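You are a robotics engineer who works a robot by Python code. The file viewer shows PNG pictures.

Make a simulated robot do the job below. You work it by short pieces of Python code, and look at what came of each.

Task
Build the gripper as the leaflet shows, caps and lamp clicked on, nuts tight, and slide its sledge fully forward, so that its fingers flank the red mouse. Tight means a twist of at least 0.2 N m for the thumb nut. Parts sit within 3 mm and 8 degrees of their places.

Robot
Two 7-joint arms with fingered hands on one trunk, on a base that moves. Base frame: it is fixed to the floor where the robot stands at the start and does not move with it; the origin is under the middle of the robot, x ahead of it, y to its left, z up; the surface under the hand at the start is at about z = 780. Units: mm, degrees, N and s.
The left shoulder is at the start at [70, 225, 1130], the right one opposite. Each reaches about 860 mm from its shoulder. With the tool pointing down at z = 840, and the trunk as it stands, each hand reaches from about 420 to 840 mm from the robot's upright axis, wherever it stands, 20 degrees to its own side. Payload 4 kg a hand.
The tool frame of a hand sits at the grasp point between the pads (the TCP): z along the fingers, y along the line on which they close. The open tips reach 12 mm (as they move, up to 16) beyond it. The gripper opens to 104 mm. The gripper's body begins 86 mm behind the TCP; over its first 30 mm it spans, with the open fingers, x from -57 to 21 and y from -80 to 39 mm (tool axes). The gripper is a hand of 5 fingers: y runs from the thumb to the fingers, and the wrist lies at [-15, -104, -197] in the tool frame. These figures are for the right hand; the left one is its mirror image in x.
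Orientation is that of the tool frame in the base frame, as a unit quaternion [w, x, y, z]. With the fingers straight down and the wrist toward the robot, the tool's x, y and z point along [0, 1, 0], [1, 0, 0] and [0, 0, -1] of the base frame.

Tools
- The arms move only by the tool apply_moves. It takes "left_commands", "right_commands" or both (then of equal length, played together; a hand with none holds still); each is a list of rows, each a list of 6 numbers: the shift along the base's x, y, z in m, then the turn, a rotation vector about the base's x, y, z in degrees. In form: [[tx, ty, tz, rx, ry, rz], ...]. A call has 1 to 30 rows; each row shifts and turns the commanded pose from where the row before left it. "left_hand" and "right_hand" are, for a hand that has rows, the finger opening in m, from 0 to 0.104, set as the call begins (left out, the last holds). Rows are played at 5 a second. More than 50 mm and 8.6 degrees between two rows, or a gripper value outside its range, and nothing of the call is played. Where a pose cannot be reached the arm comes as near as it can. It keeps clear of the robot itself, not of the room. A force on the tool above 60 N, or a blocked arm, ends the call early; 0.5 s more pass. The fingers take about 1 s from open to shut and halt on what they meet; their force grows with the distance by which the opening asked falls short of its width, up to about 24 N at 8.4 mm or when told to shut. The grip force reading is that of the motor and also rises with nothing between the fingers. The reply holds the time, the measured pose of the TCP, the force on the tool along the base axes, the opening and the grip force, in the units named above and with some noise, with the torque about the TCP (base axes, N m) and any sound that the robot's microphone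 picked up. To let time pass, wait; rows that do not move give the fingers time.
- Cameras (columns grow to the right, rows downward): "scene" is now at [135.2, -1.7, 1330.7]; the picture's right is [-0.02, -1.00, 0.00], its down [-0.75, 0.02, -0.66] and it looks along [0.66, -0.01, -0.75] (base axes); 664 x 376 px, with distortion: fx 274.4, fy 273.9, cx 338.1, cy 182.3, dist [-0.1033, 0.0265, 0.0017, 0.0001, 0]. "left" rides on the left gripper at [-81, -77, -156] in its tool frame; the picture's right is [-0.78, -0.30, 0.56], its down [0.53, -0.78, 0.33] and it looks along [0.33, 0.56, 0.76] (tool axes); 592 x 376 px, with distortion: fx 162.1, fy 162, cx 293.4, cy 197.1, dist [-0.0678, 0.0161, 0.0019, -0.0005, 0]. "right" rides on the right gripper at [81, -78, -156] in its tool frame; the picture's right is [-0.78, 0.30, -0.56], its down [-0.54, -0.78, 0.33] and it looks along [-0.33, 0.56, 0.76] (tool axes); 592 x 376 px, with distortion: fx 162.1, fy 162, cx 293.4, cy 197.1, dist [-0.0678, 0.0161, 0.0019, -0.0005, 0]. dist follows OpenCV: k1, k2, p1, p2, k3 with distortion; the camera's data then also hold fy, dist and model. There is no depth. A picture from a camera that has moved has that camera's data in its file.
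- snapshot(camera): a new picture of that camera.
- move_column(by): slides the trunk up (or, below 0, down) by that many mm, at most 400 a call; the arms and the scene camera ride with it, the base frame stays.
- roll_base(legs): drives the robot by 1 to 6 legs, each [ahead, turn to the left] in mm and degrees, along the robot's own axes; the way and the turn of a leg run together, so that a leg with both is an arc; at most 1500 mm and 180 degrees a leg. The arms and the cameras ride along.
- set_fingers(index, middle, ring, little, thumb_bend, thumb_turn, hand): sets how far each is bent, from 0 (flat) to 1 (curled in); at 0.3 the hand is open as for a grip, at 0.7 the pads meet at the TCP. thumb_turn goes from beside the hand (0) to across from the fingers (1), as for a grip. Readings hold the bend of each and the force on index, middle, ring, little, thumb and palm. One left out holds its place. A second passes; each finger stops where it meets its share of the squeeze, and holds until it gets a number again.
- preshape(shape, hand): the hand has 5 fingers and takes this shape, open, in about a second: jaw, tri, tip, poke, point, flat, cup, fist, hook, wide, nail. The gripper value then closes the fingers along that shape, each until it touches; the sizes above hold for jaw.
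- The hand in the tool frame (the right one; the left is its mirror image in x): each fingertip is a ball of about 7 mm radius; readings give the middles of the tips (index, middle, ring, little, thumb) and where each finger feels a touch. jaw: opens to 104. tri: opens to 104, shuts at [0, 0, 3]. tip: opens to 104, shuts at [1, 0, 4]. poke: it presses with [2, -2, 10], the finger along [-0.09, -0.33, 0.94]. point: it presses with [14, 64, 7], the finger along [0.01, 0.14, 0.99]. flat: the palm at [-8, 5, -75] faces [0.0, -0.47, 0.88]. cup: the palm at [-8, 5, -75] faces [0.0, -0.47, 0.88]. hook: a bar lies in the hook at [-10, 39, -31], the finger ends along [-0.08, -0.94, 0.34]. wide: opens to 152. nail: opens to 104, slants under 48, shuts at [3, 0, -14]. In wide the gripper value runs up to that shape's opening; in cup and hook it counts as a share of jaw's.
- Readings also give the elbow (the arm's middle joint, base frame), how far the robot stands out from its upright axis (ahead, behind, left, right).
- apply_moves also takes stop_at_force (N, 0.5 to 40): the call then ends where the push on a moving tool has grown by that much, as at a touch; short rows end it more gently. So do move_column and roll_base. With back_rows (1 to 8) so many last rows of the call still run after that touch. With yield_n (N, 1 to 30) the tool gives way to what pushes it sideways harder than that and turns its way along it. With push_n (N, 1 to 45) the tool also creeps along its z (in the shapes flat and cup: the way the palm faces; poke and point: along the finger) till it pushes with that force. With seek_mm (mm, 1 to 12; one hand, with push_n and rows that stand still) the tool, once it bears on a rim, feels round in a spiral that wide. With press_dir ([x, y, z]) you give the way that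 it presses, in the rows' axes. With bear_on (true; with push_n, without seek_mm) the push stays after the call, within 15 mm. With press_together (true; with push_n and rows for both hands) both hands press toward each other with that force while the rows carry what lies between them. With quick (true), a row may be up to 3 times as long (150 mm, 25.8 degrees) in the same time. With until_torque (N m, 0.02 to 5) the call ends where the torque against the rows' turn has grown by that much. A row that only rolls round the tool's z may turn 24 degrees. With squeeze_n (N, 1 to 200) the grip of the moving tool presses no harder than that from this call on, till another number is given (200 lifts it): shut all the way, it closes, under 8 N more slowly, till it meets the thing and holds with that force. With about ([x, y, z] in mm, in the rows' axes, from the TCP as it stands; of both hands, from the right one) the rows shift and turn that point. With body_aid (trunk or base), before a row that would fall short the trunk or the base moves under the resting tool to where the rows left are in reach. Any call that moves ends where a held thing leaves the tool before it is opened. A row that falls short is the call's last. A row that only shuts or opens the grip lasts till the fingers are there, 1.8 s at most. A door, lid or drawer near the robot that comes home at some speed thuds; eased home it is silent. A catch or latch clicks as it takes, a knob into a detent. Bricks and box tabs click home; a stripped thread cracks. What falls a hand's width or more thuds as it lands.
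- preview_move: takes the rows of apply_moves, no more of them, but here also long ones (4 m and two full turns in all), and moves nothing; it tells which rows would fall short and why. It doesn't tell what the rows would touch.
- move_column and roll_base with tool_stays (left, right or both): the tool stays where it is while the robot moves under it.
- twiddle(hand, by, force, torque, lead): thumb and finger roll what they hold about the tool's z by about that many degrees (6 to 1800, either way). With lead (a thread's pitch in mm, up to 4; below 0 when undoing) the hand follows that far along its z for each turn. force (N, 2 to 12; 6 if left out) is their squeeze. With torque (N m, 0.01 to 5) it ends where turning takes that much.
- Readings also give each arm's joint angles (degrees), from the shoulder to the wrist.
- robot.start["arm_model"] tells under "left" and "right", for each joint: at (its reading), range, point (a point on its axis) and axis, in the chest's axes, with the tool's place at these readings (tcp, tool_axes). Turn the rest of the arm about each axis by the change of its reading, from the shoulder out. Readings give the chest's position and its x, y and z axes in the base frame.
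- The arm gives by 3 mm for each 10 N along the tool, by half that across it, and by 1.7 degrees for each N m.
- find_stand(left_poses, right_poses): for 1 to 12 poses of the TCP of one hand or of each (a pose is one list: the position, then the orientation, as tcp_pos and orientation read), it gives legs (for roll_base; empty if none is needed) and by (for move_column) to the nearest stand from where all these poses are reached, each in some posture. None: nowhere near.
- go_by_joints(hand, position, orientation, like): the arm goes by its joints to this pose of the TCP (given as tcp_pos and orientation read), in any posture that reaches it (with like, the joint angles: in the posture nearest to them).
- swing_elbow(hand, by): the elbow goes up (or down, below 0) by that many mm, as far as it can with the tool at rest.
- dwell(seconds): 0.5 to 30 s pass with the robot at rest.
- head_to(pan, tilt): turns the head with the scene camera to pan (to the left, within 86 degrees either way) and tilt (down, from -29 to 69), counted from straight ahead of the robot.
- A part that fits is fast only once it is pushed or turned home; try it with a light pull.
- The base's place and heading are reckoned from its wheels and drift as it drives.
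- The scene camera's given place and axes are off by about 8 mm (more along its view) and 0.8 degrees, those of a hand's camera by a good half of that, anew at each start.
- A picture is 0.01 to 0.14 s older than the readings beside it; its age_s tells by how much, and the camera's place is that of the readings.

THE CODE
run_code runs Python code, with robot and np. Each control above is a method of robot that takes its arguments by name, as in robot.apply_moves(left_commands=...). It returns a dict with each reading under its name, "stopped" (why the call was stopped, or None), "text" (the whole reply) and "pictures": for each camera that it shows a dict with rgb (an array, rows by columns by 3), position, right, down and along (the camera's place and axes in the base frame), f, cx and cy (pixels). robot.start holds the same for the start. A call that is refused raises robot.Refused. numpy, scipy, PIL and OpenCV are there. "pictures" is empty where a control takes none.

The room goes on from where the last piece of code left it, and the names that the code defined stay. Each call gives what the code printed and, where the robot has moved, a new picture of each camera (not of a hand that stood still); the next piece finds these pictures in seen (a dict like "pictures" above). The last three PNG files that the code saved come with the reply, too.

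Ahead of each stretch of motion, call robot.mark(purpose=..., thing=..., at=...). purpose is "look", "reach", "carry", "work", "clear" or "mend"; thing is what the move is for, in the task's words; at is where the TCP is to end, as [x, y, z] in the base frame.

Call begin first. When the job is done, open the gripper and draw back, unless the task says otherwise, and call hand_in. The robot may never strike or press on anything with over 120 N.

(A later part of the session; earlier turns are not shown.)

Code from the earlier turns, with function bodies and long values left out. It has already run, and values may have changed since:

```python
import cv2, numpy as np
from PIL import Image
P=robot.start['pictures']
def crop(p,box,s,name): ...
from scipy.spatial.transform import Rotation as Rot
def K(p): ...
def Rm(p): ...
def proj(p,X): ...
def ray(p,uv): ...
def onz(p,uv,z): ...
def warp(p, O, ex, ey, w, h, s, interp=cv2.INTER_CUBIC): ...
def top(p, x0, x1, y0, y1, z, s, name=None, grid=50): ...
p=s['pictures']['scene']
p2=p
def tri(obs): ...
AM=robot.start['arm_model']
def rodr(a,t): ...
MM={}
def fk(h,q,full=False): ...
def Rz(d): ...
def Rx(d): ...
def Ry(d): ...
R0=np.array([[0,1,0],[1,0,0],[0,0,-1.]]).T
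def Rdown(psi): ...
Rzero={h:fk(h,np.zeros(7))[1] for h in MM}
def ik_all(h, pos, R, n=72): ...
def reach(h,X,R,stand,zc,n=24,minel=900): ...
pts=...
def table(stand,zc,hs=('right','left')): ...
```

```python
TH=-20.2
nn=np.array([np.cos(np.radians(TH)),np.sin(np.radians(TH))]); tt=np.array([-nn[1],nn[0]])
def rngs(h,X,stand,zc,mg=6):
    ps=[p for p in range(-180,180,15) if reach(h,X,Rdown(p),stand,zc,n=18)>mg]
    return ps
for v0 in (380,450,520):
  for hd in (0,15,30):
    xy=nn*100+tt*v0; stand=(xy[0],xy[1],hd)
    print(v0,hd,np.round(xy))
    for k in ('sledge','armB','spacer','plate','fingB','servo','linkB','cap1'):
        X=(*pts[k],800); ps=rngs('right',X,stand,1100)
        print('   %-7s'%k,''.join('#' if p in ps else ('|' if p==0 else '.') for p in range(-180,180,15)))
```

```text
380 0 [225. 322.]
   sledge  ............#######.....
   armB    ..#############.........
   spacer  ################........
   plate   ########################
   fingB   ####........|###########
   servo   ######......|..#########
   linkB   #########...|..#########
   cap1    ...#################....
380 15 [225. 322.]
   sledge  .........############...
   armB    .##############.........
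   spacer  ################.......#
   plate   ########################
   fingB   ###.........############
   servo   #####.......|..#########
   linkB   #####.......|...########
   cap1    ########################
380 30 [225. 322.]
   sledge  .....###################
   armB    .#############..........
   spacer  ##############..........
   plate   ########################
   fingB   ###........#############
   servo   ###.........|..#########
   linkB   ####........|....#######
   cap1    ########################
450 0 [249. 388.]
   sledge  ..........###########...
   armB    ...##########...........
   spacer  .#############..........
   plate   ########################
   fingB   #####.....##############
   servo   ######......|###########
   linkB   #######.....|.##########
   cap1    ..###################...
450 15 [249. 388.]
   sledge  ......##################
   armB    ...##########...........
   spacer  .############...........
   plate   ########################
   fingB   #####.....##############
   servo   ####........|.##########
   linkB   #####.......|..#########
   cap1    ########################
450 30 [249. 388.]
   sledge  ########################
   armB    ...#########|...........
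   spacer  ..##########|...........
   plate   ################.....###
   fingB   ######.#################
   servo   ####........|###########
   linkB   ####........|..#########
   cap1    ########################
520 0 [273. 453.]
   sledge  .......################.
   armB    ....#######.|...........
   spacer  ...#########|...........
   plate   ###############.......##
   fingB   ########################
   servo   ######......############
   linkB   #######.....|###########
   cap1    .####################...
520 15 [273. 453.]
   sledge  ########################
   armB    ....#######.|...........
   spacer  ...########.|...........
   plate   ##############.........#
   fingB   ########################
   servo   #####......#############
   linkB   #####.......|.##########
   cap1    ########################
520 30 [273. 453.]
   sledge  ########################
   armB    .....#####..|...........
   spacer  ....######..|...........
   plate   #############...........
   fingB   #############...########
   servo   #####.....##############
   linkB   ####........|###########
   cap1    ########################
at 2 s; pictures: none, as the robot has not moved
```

```python
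robot.mark(purpose="look",thing="leaflet and jig",at=[566,810,1079])
r=robot.roll_base(legs=[[0,57.2],[461,0],[0,-37.3]])
print(r['text'])
```

```text
time: 9.0
left_tcp_pos: [551.0, 824.0, 1080.9]
left_orientation: [0.0, 0.564, 0.826, 0.0]
left_contact_force: [-0.1, 1.2, 0.0]
left_ft_torque: [0.03, -0.02, -0.05]
left_gripper_width: 103.7
left_grasp_force: 0.0
left_shape: jaw
left_bend: [0.3, 0.3, 0.3, 0.3, 0.3, 0.97]
left_finger forces: [0.0, 0.0, 0.1, 0.0, 0.0, 0.0]
left_fingertips: [[-5.4, 58.2, 3.5], [11.3, 58.5, 4.0], [28.2, 60.1, -0.2], [42.8, 57.6, -19.6], [-0.3, -59.2, 1.8]]
left_joint angles: [62.2, 60.1, -22.2, 128.3, 71.7, -110.8, 47.2]
left_elbow: [275.4, 950.8, 1068.6]
right_tcp_pos: [851.9, 442.6, 1100.3]
right_orientation: [0.0, 0.564, 0.826, 0.0]
right_contact_force: [-0.3, 0.4, 0.2]
right_ft_torque: [-0.01, 0.01, 0.02]
right_gripper_width: 103.7
right_grasp_force: 0.0
right_shape: jaw
right_bend: [0.3, 0.3, 0.3, 0.3, 0.3, 0.97]
right_finger forces: [0.0, 0.0, 0.1, 0.0, 0.0, 0.0]
right_fingertips: [[6.2, 58.1, 3.1], [-11.7, 58.2, 3.6], [-28.5, 59.1, -0.1], [-42.4, 57.5, -18.3], [0.0, -58.5, 2.2]]
right_joint angles: [86.5, 36.6, -54.1, 99.8, -120.2, 102.6, -130.5]
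right_elbow: [714.3, 134.6, 1125.3]
trunk travel left (down, up): [-625.0, 315.0]
robot x, y, heading: [245.4, 396.8, 21.3]
stands out: [659.0, 270.0, 588.0, 489.0]
chest position: [245.8, 393.4, 1129.2]
chest axes: [[0.9321, 0.3622, -0.0002], [-0.3622, 0.9321, 0.0005], [0.0004, -0.0004, 1.0]]
head pan, tilt: [50.1, 29.9]
at 9 s; pictures: scene, right, left
```

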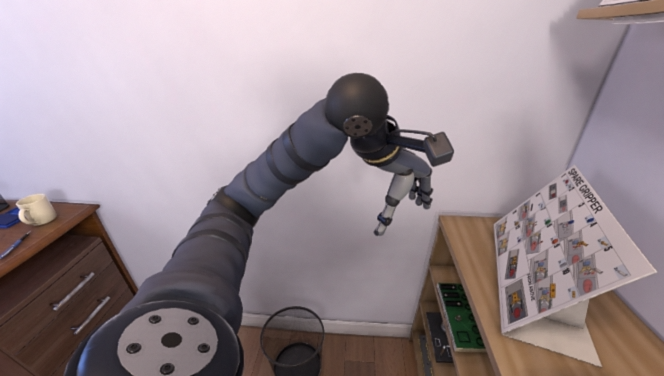

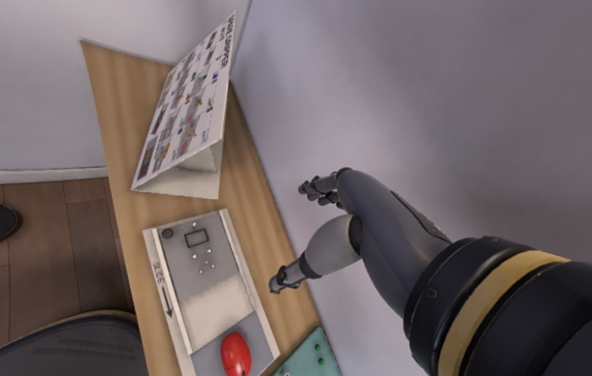

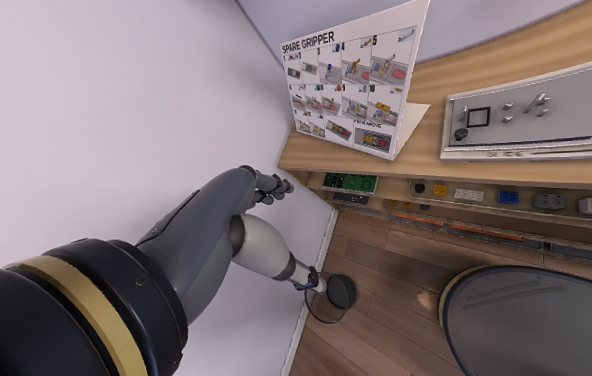

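```python
S1={k:v for k,v in seen.items()}
TL=tri([(S1['scene'],[573,164]),(S1['left'],[280,43]),(S1['right'],[235,12])])
TR=tri([(S1['scene'],[656,271]),(S1['left'],[431,-3]),(S1['right'],[223,138])])
BR=tri([(S1['scene'],[503,334]),(S1['left'],[393,160]),(S1['right'],[131,190])])
BL=tri([(S1['scene'],[495,223]),(S1['left'],[297,131]),(S1['right'],[168,76])])
for a in (TL,TR,BR,BL): print(np.round(a[0]),a[1])
TL,TR,BR,BL=[a[0] for a in (TL,TR,BR,BL)]
ex=(TR-TL+BR-BL)/2; ey=(BL-TL+BR-TR)/2; print(np.linalg.norm(ex),np.linalg.norm(ey))
ex/=np.linalg.norm(ex); ey/=np.linalg.norm(ey); print(ex,ey,ex@ey)
Image.fromarray(warp(S1['left'],TL-ex*10-ey*10,ex,ey,400,340,3)).save('a.png')
```

```text
[1150.  899. 1052.] [array([2., 1.]), array([0.1, 1.8]), array([-0.3, -3.3])]
[ 887.  598. 1047.] [array([2.5, 0.7]), array([-2.6,  0.5]), array([-1.3,  1.4])]
[775. 695. 789.] [array([1.8, 0.7]), array([-0.9,  0.7]), array([-0.7,  0.1])]
[1049. 1000.  794.] [array([0.3, 2. ]), array([0.4, 0.3]), array([-0.5, -3.2])]
404.78242181596283 296.0209908066987
[-0.66269728 -0.74879627 -0.01168142] [-0.35824263  0.33537049 -0.87131444] -0.0035395686839863293
at 9 s; pictures: a.png
```

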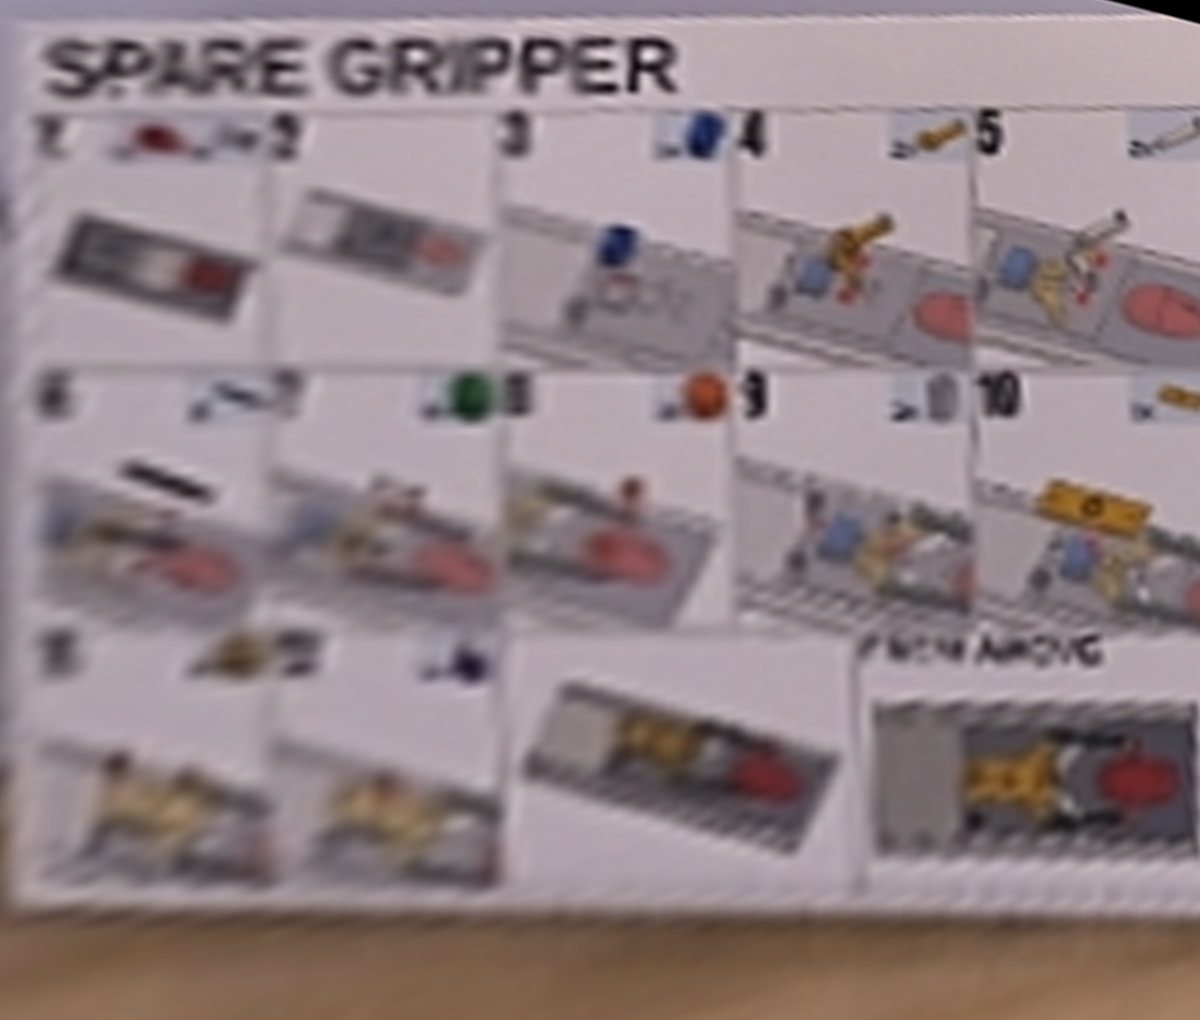

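```python
def q2R(q): return Rot.from_quat([q[1],q[2],q[3],q[0]]).as_matrix()
def R2q(R):
    q=Rot.from_matrix(R).as_quat(); return [float(q[3]),float(q[0]),float(q[1]),float(q[2])]
def pose(r,h): return np.array(r[h+'_tcp_pos'],float),q2R(r[h+'_orientation'])
CAM={}
for h in ('left','right'):
    X,R=pose(robot.start,h); p=P[h]
    CAM[h]=dict(t=R.T@(p['position']-X),R=R.T@Rm(p).T); print(h,CAM[h])
def vcam(h,X,R):
    p=dict(P[h]); p['position']=X+R@CAM[h]['t']; M=R@CAM[h]['R']; p['right'],p['down'],p['along']=M.T; return p
last=r
def chest(r): return np.array(r['chest position']),np.array(r['chest axes']).T
def ikb(h,X,R,r=None,n=36):
    c,Rc=chest(r or last); 
    return [(q,c+Rc@e,m) for q,e,m in ik_all(h,Rc.T@(np.array(X)-c),Rc.T@R,n)]
maskL=np.zeros((376,592),np.uint8)
cv2.fillPoly(maskL,[np.array([[0,255],[130,232],[200,180],[245,160],[298,178],[298,198],[262,212],[332,278],[330,300],[230,265],[190,325],[185,376],[0,376]])],1)
Cl=(TL+TR+BR+BL)/4; ml=np.cross(ex,ey); ml/=np.linalg.norm(ml)
handpts=np.array([[-5,58,3],[11,58,4],[28,60,0],[43,57,-19],[0,-60,2],[-15,70,-50],[50,70,-50],[-20,40,-100],[55,40,-100],[-81,-77,-156],[15,-104,-197],[15,-60,-120]],float)
hrad=np.array([8,8,8,8,8,12,12,15,15,30,50,45])
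def score(X,R,G):
    p=vcam('left',X,R); uv=proj(p,G)
    c=(G-p['position'])@Rm(p).T
    ok=(uv[:,0]>4)&(uv[:,0]<588)&(uv[:,1]>4)&(uv[:,1]<372)&(np.hypot(c[:,0],c[:,1])<2.6*c[:,2])
    ui=np.clip(uv,0,[591,375]).astype(int); ok&=maskL[ui[:,1],ui[:,0]]==0
    J=np.stack([proj(p,G+ex)-uv,proj(p,G+ey)-uv],-1); sv=np.linalg.svd(J,compute_uv=False)
    res=np.where(ok,np.sqrt(sv[:,1]*np.sqrt(sv[:,0]*sv[:,1])),0)
    H=X+handpts@R.T
    clr=min((-(H-Cl)@ml-hrad).min(),(H[:,2]-hrad-790).min())
    return res,clr
gi,gj=np.meshgrid(np.linspace(-175,175,8),np.linspace(-100,130,6))
Gall=Cl+gi.reshape(-1,1)*ex+gj.reshape(-1,1)*ey
rng=np.random.default_rng(0)
Xl,Rl=pose(last,'left')
def opt(G,N=4000):
    best=None
    def f(z):
        R=Rot.from_rotvec(z[3:]).as_matrix()@Rl; X=z[:3]
        res,clr=score(X,R,G)
        return np.sqrt(res).mean()**2-max(0,35-clr)*0.05-0.03*np.linalg.norm(z[3:]),X,R
    cands=[]
    for i in range(N):
        rv=rng.normal(size=3)*0.6; R=Rot.from_rotvec(rv).as_matrix()@Rl
        cp=G.mean(0)-ml*rng.uniform(140,240)+rng.normal(size=3)*40
        z=np.r_[cp-R@CAM['left']['t'],rv]; cands.append((f(z)[0],z))
    cands.sort(key=lambda t:-t[0]); out=[]
    def okik(X,R): return max([m for q,e,m in ikb('left',X,R,n=12) if e[2]>900 and q[5]<0 and q[3]>25],default=-1)>8
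    for s,z in cands[:150]:
        if not okik(*f(z)[1:]): continue
        for it in range(300):
            z2=z+rng.normal(size=6)*np.r_[[6]*3,[0.04]*3]; s2,X,R=f(z2)
            if s2>s and okik(X,R): s,z=s2,z2
        out.append((s,z))
        if len(out)>=3: break
    return sorted(out,key=lambda t:-t[0])
o=opt(Gall)
for s,z in o:
    R=Rot.from_rotvec(z[3:]).as_matrix()@Rl; res,clr=score(z[:3],R,Gall); print(s,np.round(z[:3]),np.round(np.degrees(z[3:])),clr); print(np.round(res.reshape(6,8),2))
```

```text
left {'t': array([ -81.1,  -76.2, -156.4]), 'R': array([[-0.7774,  0.5334,  0.3332],
       [-0.2955, -0.7774,  0.5552],
       [ 0.5552,  0.3333,  0.7621]])}
right {'t': array([  81.7,  -78.7, -154.5]), 'R': array([[-0.776 , -0.535 , -0.334 ],
       [ 0.2963, -0.7767,  0.5558],
       [-0.5568,  0.3324,  0.7613]])}
0.6926171552947715 [845. 877. 886.] [-57.   4.  37.] 36.29556940816872
[[0.   1.44 1.37 1.33 1.31 1.29 1.3  1.36]
 [0.99 0.99 1.   1.   0.98 0.94 0.91 0.88]
 [0.77 0.8  0.83 0.83 0.81 0.78 0.73 0.69]
 [0.64 0.67 0.7  0.71 0.69 0.66 0.62 0.58]
 [0.54 0.57 0.59 0.6  0.58 0.55 0.52 0.49]
 [0.46 0.48 0.49 0.49 0.49 0.47 0.45 0.42]]
0.6599014379149806 [820. 897. 852.] [-34.  -7. -18.] 37.86898150788522
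[[0.61 0.67 0.75 0.83 0.93 1.05 1.24 1.61]
 [0.55 0.6  0.67 0.74 0.81 0.89 0.97 1.11]
 [0.5  0.55 0.61 0.68 0.74 0.79 0.84 0.91]
 [0.46 0.51 0.56 0.62 0.68 0.72 0.75 0.78]
 [0.42 0.47 0.51 0.57 0.62 0.64 0.67 0.69]
 [0.39 0.42 0.46 0.51 0.55 0.57 0.59 0.61]]
0.6349121893984817 [834. 896. 876.] [-40.  -8.   2.] 52.44911936748531
[[0.63 0.71 0.8  0.91 1.03 1.2  1.52 0.  ]
 [0.56 0.63 0.71 0.79 0.87 0.96 1.07 1.3 ]
 [0.5  0.56 0.63 0.7  0.77 0.82 0.88 0.96]
 [0.45 0.51 0.57 0.63 0.68 0.72 0.75 0.79]
 [0.41 0.45 0.5  0.56 0.6  0.63 0.65 0.67]
 [0.37 0.4  0.44 0.48 0.52 0.54 0.56 0.58]]
at 9 s; pictures: none, as the robot has not moved
```

```python
def grid(a0,a1,b0,b1):
    gi,gj=np.meshgrid(np.linspace(a0,a1,5),np.linspace(b0,b1,4)); return Cl+gi.reshape(-1,1)*ex+gj.reshape(-1,1)*ey
OO={}
for nm,G in dict(right=grid(0,195,-100,130),left=grid(-195,0,-100,130),low=grid(-100,195,-20,135)).items():
    o2=opt(G,2500); OO[nm]=o2
    for s,z in o2[:2]:
        R=Rot.from_rotvec(z[3:]).as_matrix()@Rl; res,clr=score(z[:3],R,Gall); print(nm,s,np.round(z[:3]),np.round(np.degrees(z[3:])),clr); print(np.round(res.reshape(6,8),2))
```

```text
right 0.8263837018835046 [873. 857. 873.] [-25. -30. -21.] 40.20522211607591
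[[0.35 0.41 0.48 0.56 0.67 0.8  0.97 1.34]
 [0.35 0.41 0.48 0.57 0.67 0.8  0.95 1.2 ]
 [0.34 0.4  0.47 0.56 0.67 0.79 0.93 1.12]
 [0.   0.   0.   0.55 0.66 0.78 0.9  1.06]
 [0.   0.   0.   0.53 0.63 0.73 0.85 0.99]
 [0.   0.   0.   0.5  0.58 0.68 0.78 0.92]]
right 0.7838843932311339 [857. 837. 865.] [-40. -30.  -5.] 38.974752016888246
[[0.37 0.43 0.5  0.59 0.69 0.81 0.97 1.28]
 [0.37 0.42 0.49 0.58 0.68 0.79 0.93 1.12]
 [0.36 0.41 0.48 0.57 0.67 0.78 0.89 1.04]
 [0.35 0.4  0.47 0.55 0.64 0.75 0.85 0.97]
 [0.33 0.   0.   0.   0.61 0.7  0.79 0.89]
 [0.   0.   0.   0.48 0.56 0.64 0.72 0.82]]
left 0.5637890985632166 [ 930. 1033.  912.] [ 30. -24. -21.] 84.56013335368243
[[0.46 0.61 0.   0.   0.   0.   0.   0.  ]
 [0.48 0.64 0.92 0.   0.   0.   0.   0.  ]
 [0.49 0.67 0.95 0.   0.   0.   0.   0.  ]
 [0.5  0.69 0.97 1.51 0.   0.   0.   0.  ]
 [0.49 0.68 0.95 1.45 0.   0.   0.   0.  ]
 [0.47 0.63 0.88 1.37 0.   0.   0.   0.  ]]
low 0.7456824018260674 [871. 905. 889.] [-24. -47. -17.] 52.59466492040235
[[0.29 0.34 0.39 0.46 0.54 0.64 0.79 1.11]
 [0.3  0.35 0.41 0.49 0.58 0.68 0.83 1.13]
 [0.31 0.36 0.43 0.51 0.61 0.73 0.88 1.17]
 [0.   0.   0.45 0.54 0.65 0.76 0.92 1.22]
 [0.32 0.38 0.46 0.55 0.67 0.79 0.95 1.28]
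 [0.   0.   0.46 0.55 0.66 0.79 0.97 1.35]]
low 0.7178331067927136 [811. 885. 841.] [-10.  -4. -13.] 38.554110065202394
[[0.   0.   0.   0.   0.   0.   0.   0.  ]
 [0.43 0.52 0.65 0.82 0.   0.   0.   0.  ]
 [0.38 0.46 0.57 0.71 0.9  1.15 1.57 0.  ]
 [0.35 0.41 0.5  0.62 0.77 0.96 1.18 1.58]
 [0.31 0.37 0.44 0.54 0.66 0.82 0.95 1.13]
 [0.28 0.33 0.39 0.46 0.56 0.66 0.76 0.88]]
at 9 s; pictures: none, as the robot has not moved
```

```python
def rv(Ra,Rb): return Rot.from_matrix(Rb@Ra.T).as_rotvec(degrees=True)
def rows_between(X0,R0_,X1,R1,step=42,astep=7.5,ease=True,nmin=1):
    d=np.array(X1,float)-X0; w=rv(R0_,R1)
    n=max(nmin,int(np.ceil(max(np.linalg.norm(d)/step,np.linalg.norm(w)/astep))))
    wt=np.ones(n)
    if ease and n>=3: wt=np.r_[0.5,np.ones(n-1),0.5]
    wt/=wt.sum()
    return [[*(d*k/1000),*(w*k)] for k in wt]
def fl(rows): return [[float(v) for v in row] for row in rows]
def show(r,hs=('left','right')):
    print('t',r['time'],'stopped:',r['stopped'])
    for h in hs:
        X,R=pose(r,h); psi=np.degrees(np.arctan2(R[1,1],R[0,1]))
        print(h,X,'psi %.1f'%psi,'z',np.round(R[:,2],3),'F',r[h+'_contact_force'],'T',r[h+'_ft_torque'],'w',r[h+'_gripper_width'],'g',r[h+'_grasp_force'],'q',r[h+'_joint angles'],'el',r[h+'_elbow'])
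Xt=np.array([840,888,870.]); Rt=Rot.from_rotvec([-35,-10,-12],degrees=True).as_matrix()@Rl
res,clr=score(Xt,Rt,Gall); print(clr); print(np.round(res.reshape(6,8),2))
for k in np.linspace(0,1,6):
    print(score(Xl+(Xt-Xl)*k,Rot.from_rotvec(rv(Rl,Rt)*k,degrees=True).as_matrix()@Rl,Gall)[1],end=' ')
rows=fl(rows_between(Xl,Rl,Xt,Rt))
pv=robot.preview_move(left_commands=rows); print(pv)
```

```text
55.913248159620025
[[0.56 0.63 0.72 0.81 0.91 1.04 1.24 0.  ]
 [0.51 0.58 0.65 0.73 0.81 0.9  0.99 1.16]
 [0.47 0.53 0.6  0.67 0.74 0.8  0.86 0.94]
 [0.44 0.49 0.55 0.61 0.67 0.72 0.76 0.8 ]
 [0.4  0.44 0.49 0.55 0.6  0.64 0.67 0.7 ]
 [0.   0.   0.   0.49 0.53 0.56 0.59 0.61]]
278.9000000000001 234.82369299407083 190.72580329294362 145.2701170458448 100.31607216930729 55.913248159620025 {'stopped': None, 'text': 'every row is in reach\nleft fingertips at the last pose, as now bent (base frame): [[899.0, 891.0, 872.0], [898.0, 904.0, 861.0], [896.0, 920.0, 854.0], [890.0, 943.0, 860.0], [782.0, 878.0, 868.0]]', 'every row is in reach': '', 'left fingertips at the last pose, as now bent (base frame)': [[899.0, 891.0, 872.0], [898.0, 904.0, 861.0], [896.0, 920.0, 854.0], [890.0, 943.0, 860.0], [782.0, 878.0, 868.0]], 'pictures': {}}
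at 9 s; pictures: scene
```

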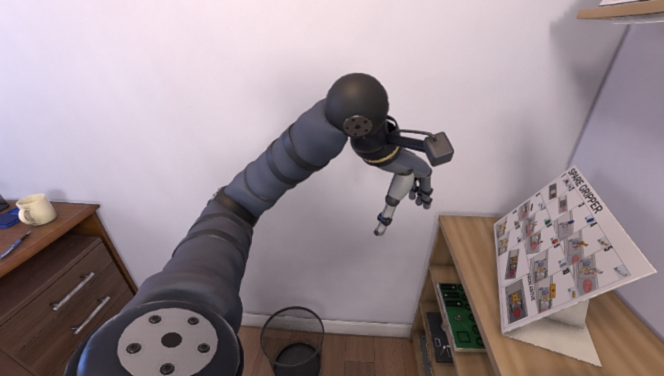

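```python
def snap(cam,n=4):
    ps=[robot.snapshot(camera=cam)['pictures'][cam] for i in range(n)]
    p=dict(ps[-1]); p['rgb']=np.clip(np.mean([q['rgb'].astype(np.float32) for q in ps],0)+0.5,0,255).astype(np.uint8)
    for k in ('position','right','down','along'): p[k]=np.mean([q[k] for q in ps],0)
    U,_,Vt=np.linalg.svd(Rm(p)); p['right'],p['down'],p['along']=U@Vt
    return p
Xt=np.array([846,890,868.]); Rt=Rot.from_rotvec([-33,-6,-14],degrees=True).as_matrix()@Rl
res,clr=score(Xt,Rt,Gall); print(clr); print(np.round(res.reshape(6,8),2))
robot.mark(purpose="look",thing="leaflet",at=[846,890,868])
last=robot.apply_moves(left_commands=fl(rows_between(Xl,Rl,Xt,Rt))); show(last)
L1=snap('left',8)
im=warp(L1,TL-ex*10-ey*10,ex,ey,440,320,3.4,cv2.INTER_LANCZOS4); Image.fromarray(im).save('a.png')
```

```text
52.385061044937856
[[0.63 0.71 0.8  0.91 1.03 1.2  1.49 0.  ]
 [0.56 0.63 0.71 0.8  0.89 0.98 1.09 1.3 ]
 [0.51 0.57 0.64 0.72 0.79 0.85 0.91 0.99]
 [0.46 0.51 0.57 0.64 0.71 0.74 0.78 0.82]
 [0.41 0.46 0.51 0.57 0.62 0.65 0.67 0.7 ]
 [0.37 0.   0.   0.49 0.53 0.56 0.58 0.6 ]]
t 11.5 stopped: None
left [847.7 888.4 867.7] psi 6.0 z [ 0.024 -0.557 -0.83 ] F [-0.2, -1.1, -0.1] T [0.03, 0.02, -0.03] w 103.7 g 0.0 q [72.1, 20.0, -31.5, 19.9, 79.1, -69.4, -20.7] el [475.9, 833.7, 1044.0]
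right [ 852.   442.9 1100.3] psi 21.3 z [ 0.  0. -1.] F [-0.1, 1.4, -0.5] T [-0.03, 0.04, 0.01] w 103.7 g 0.0 q [86.6, 36.6, -54.1, 99.7, -120.2, 102.7, -130.5] el [717.1, 138.0, 1122.0]
at 12 s; pictures: scene, left, a.png
```

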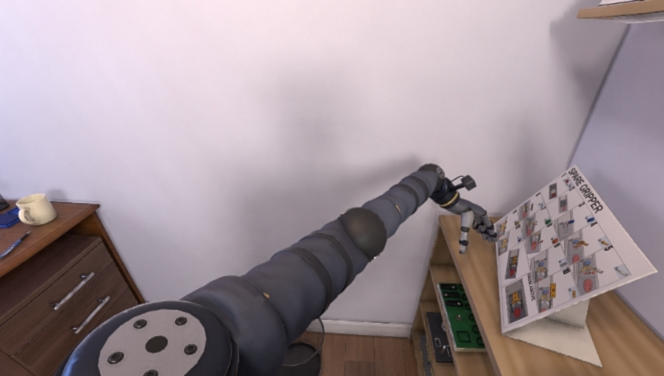

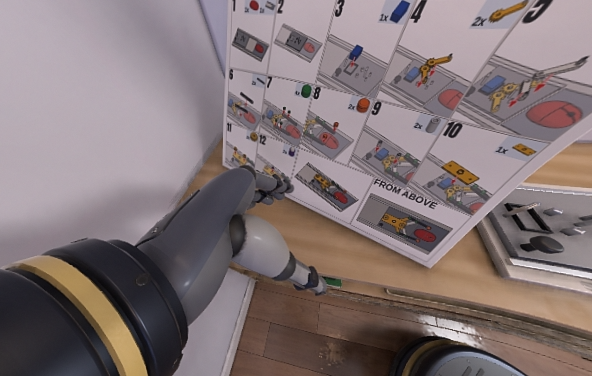

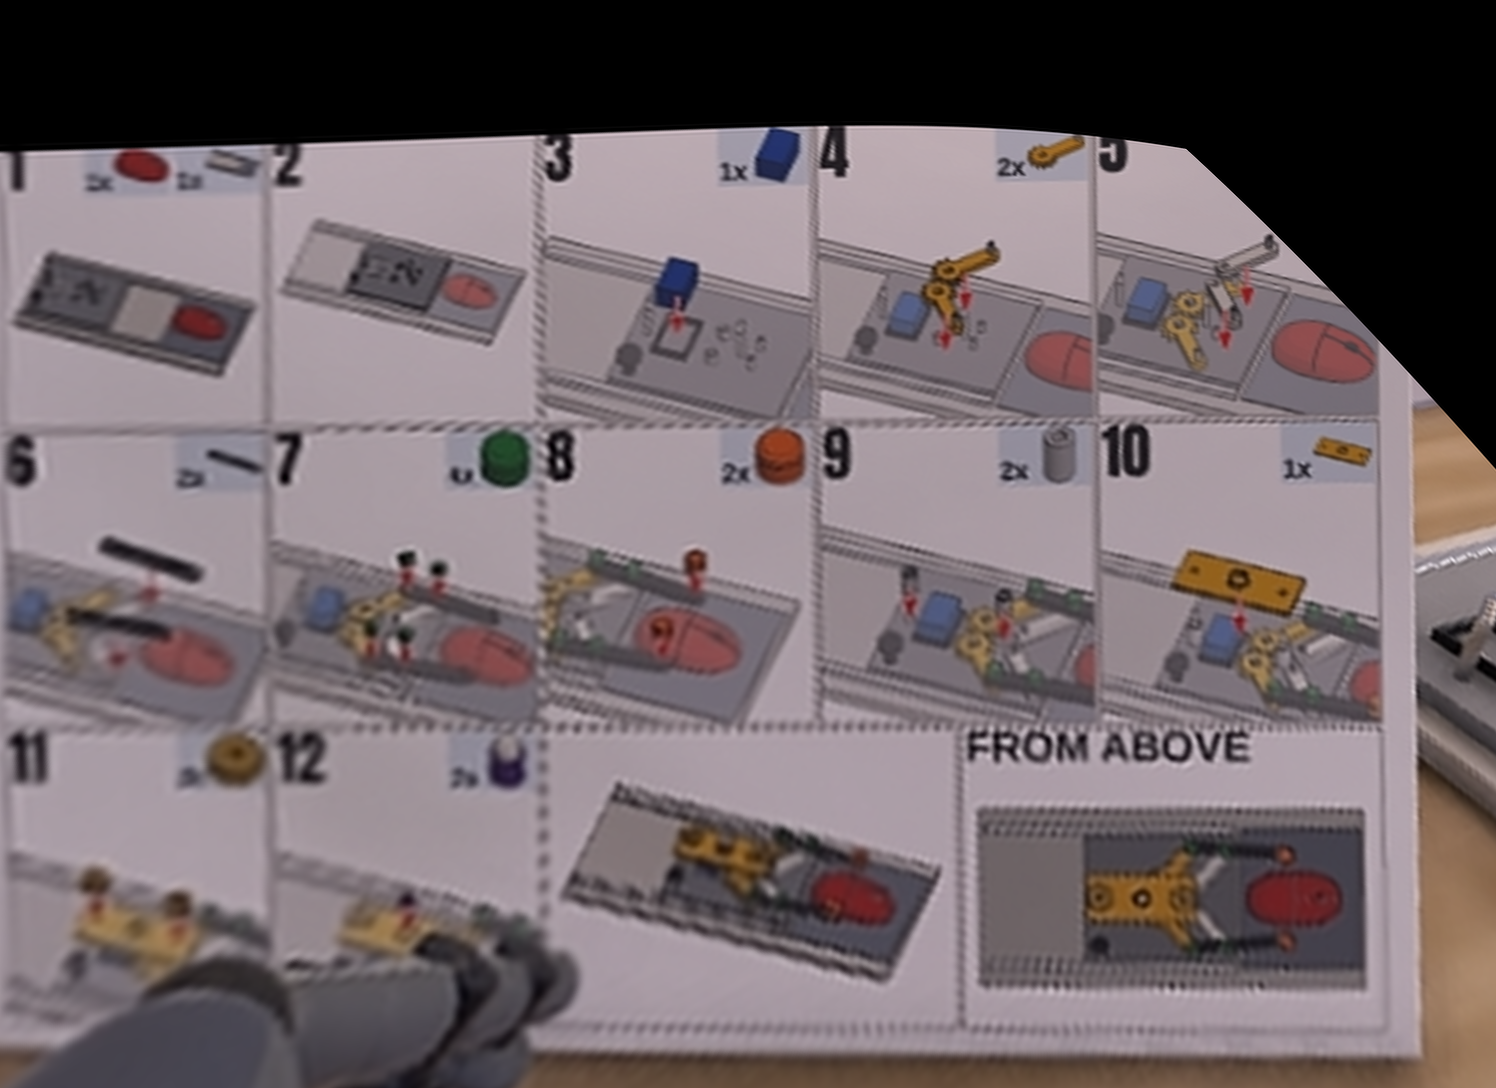

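```python
O=TL-ex*10-ey*10
def panel(p,i0,j0,i1,j1,s,name):
    im=warp(p,O+ex*i0/3.4+ey*j0/3.4,ex,ey,(i1-i0)/3.4,(j1-j0)/3.4,s,cv2.INTER_LANCZOS4)
    im=np.clip(im.astype(float)*1.3,0,255).astype(np.uint8)
    Image.fromarray(im).save(name)
panel(L1,815,130,1385,425,9,'a.png')
panel(L1,960,780,1385,1010,12,'b.png')
panel(L1,0,425,820,725,6.5,'c.png')
```

```text
at 12 s; pictures: a.png, b.png, c.png
```

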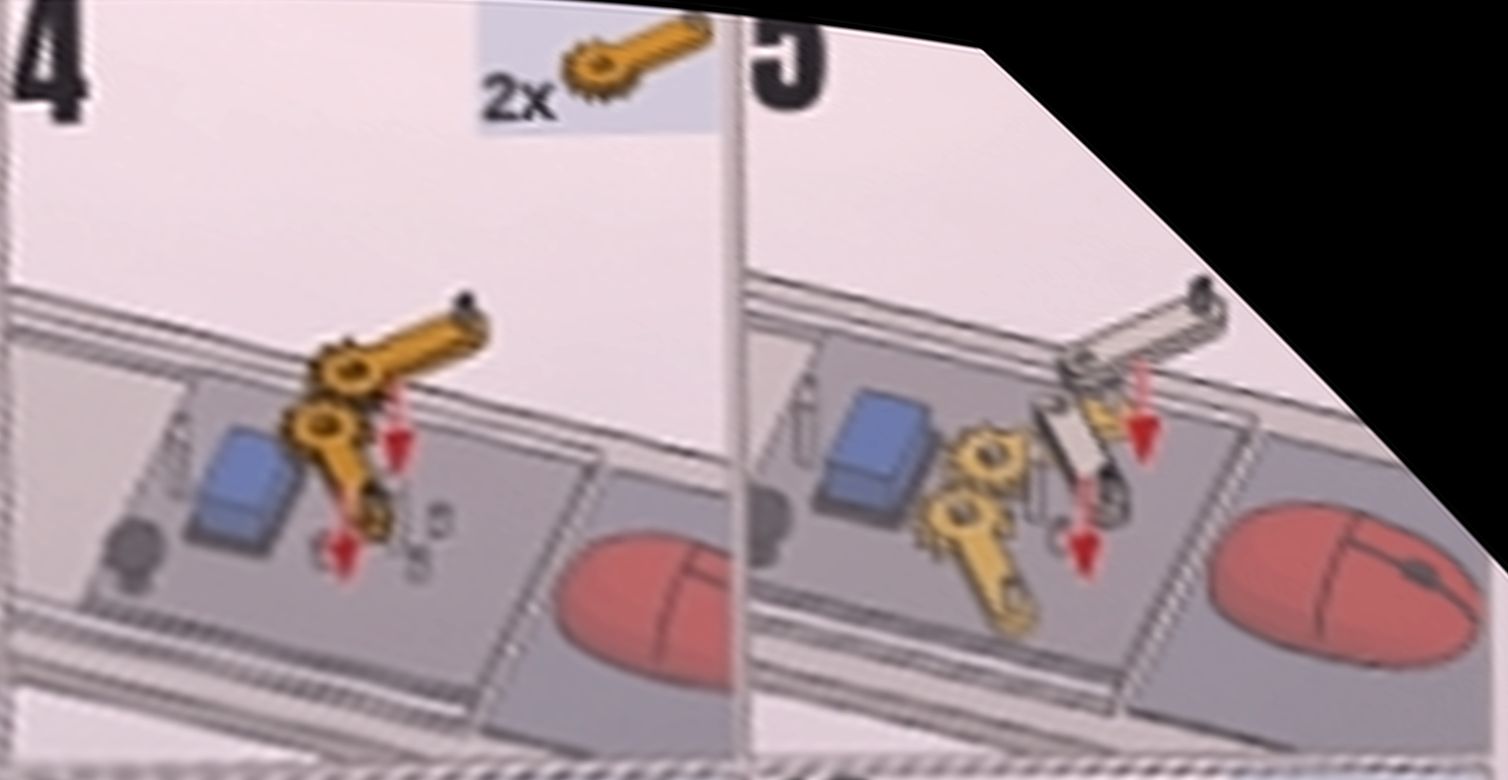

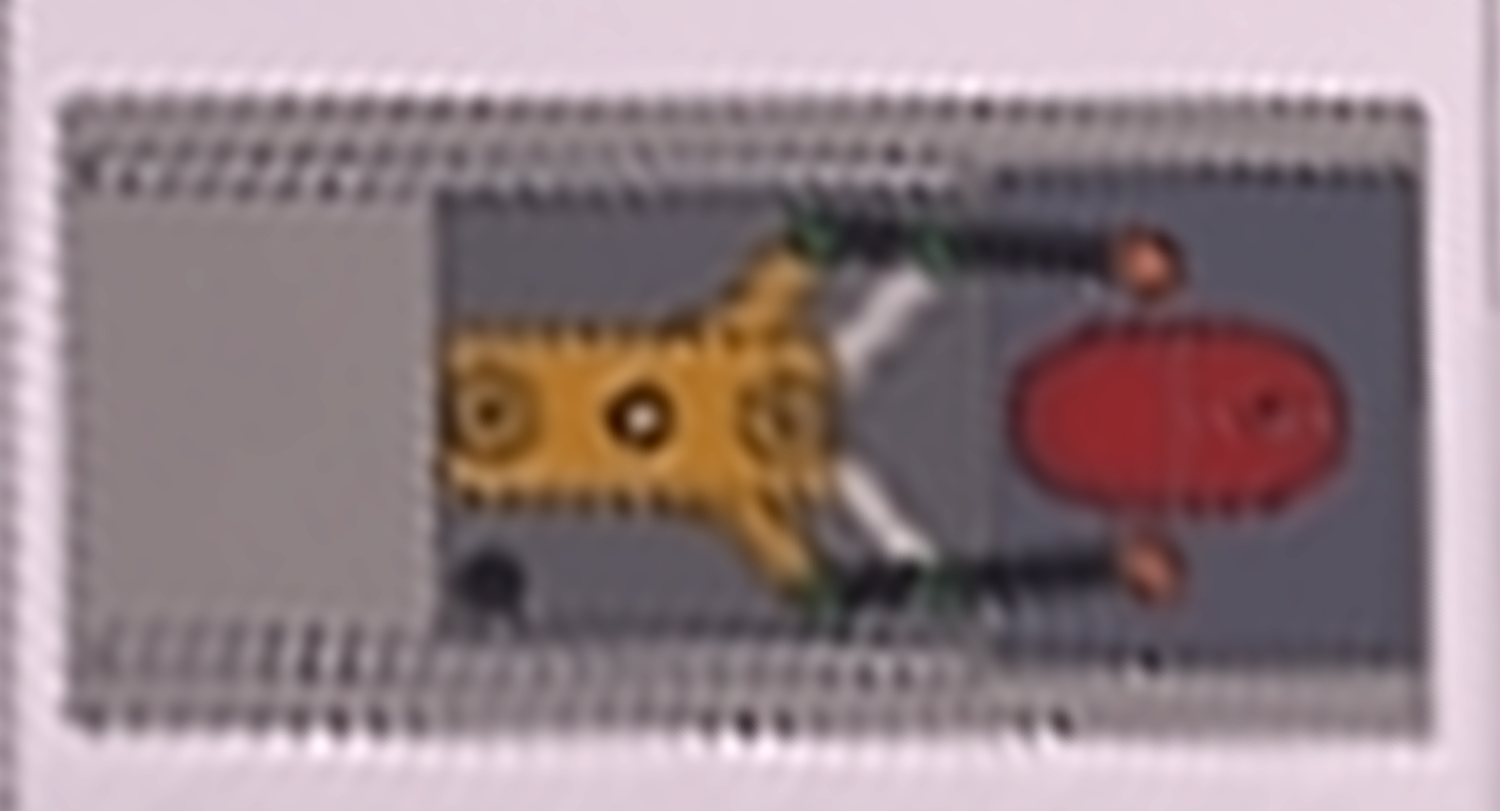

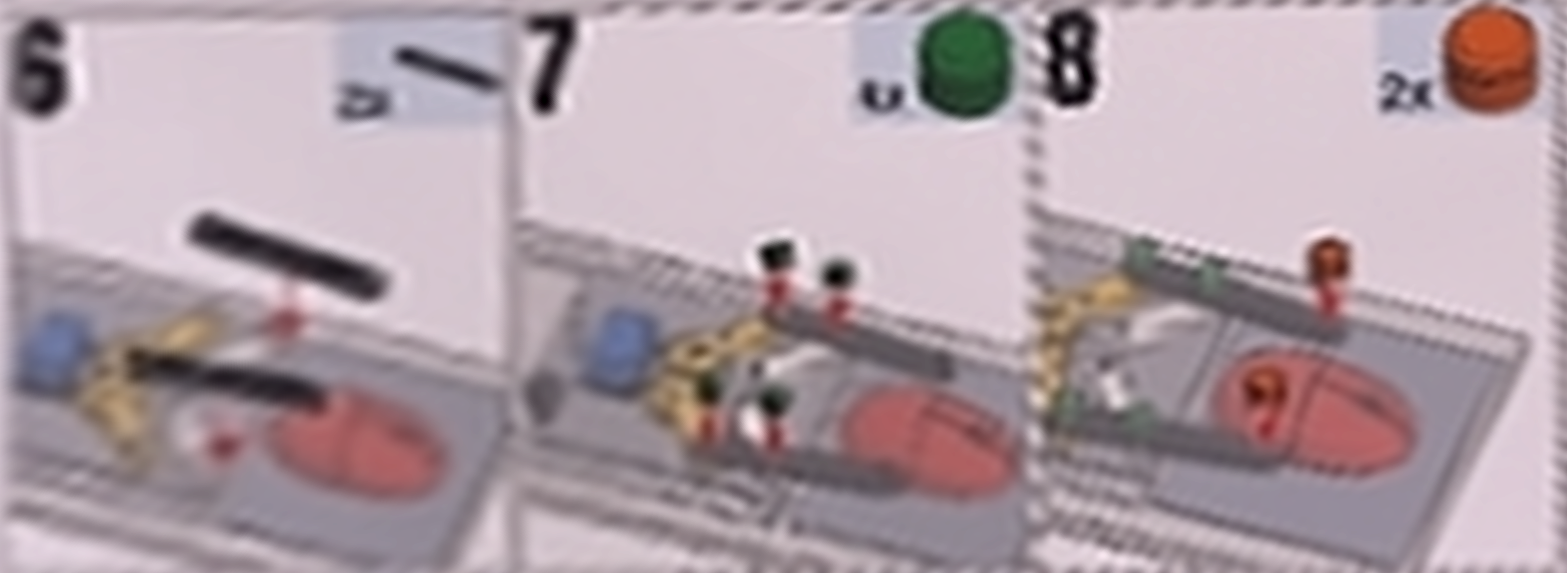

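```python
panel(L1,0,130,820,425,6.3,'a.png')
panel(L1,815,425,1385,725,9,'b.png')
crop(L1,(470,170,592,310),8,'c.png')
```

```text
at 12 s; pictures: a.png, b.png, c.png
```

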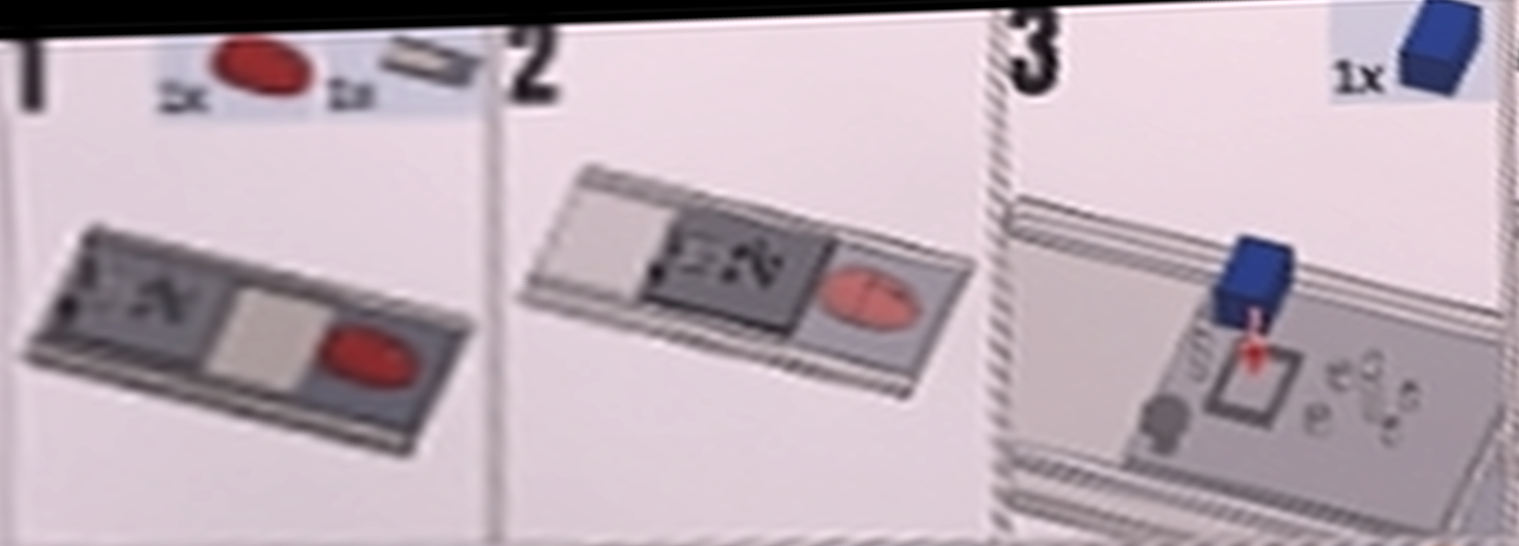

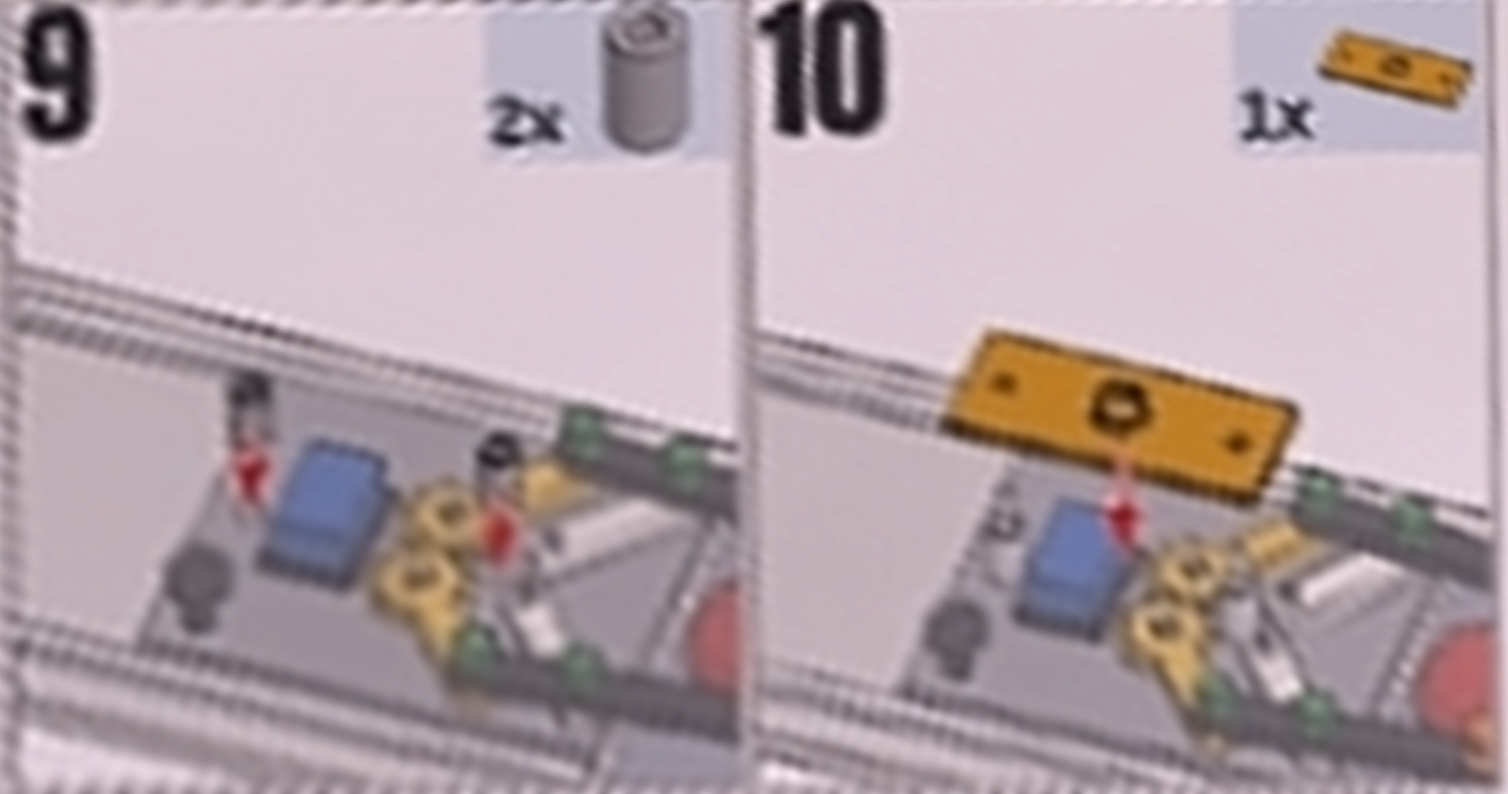

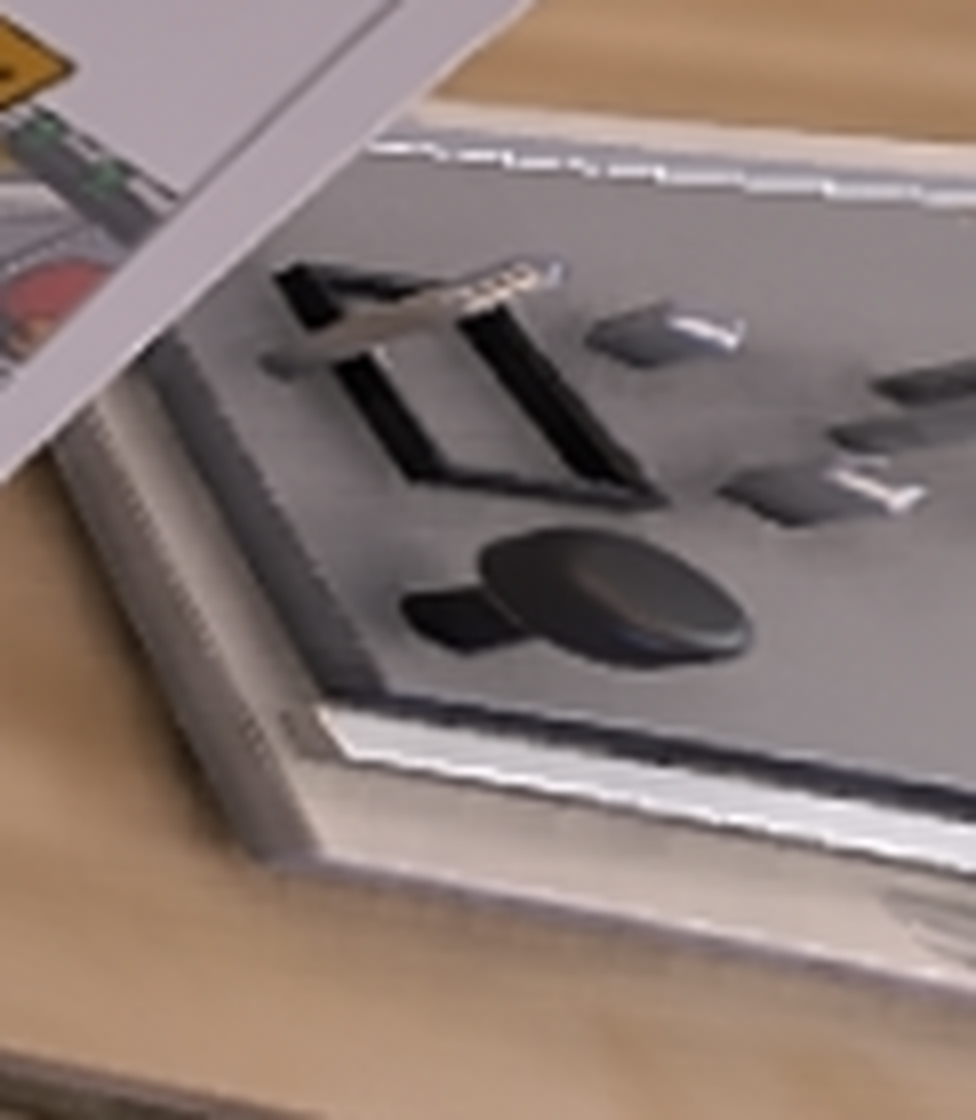

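```python
R1=snap('right',6)
robot.mark(purpose="look",thing="sledge and parts",at=[848,888,868])
last=robot.head_to(pan=-38,tilt=48)
S2=snap('scene',8)
crop(S2,(0,0,664,376),2.3,'a.png')
top(S2,350,1000,-450,750,780,1.25,'b.png')
```

```text
at 14 s; pictures: scene, a.png, b.png
```

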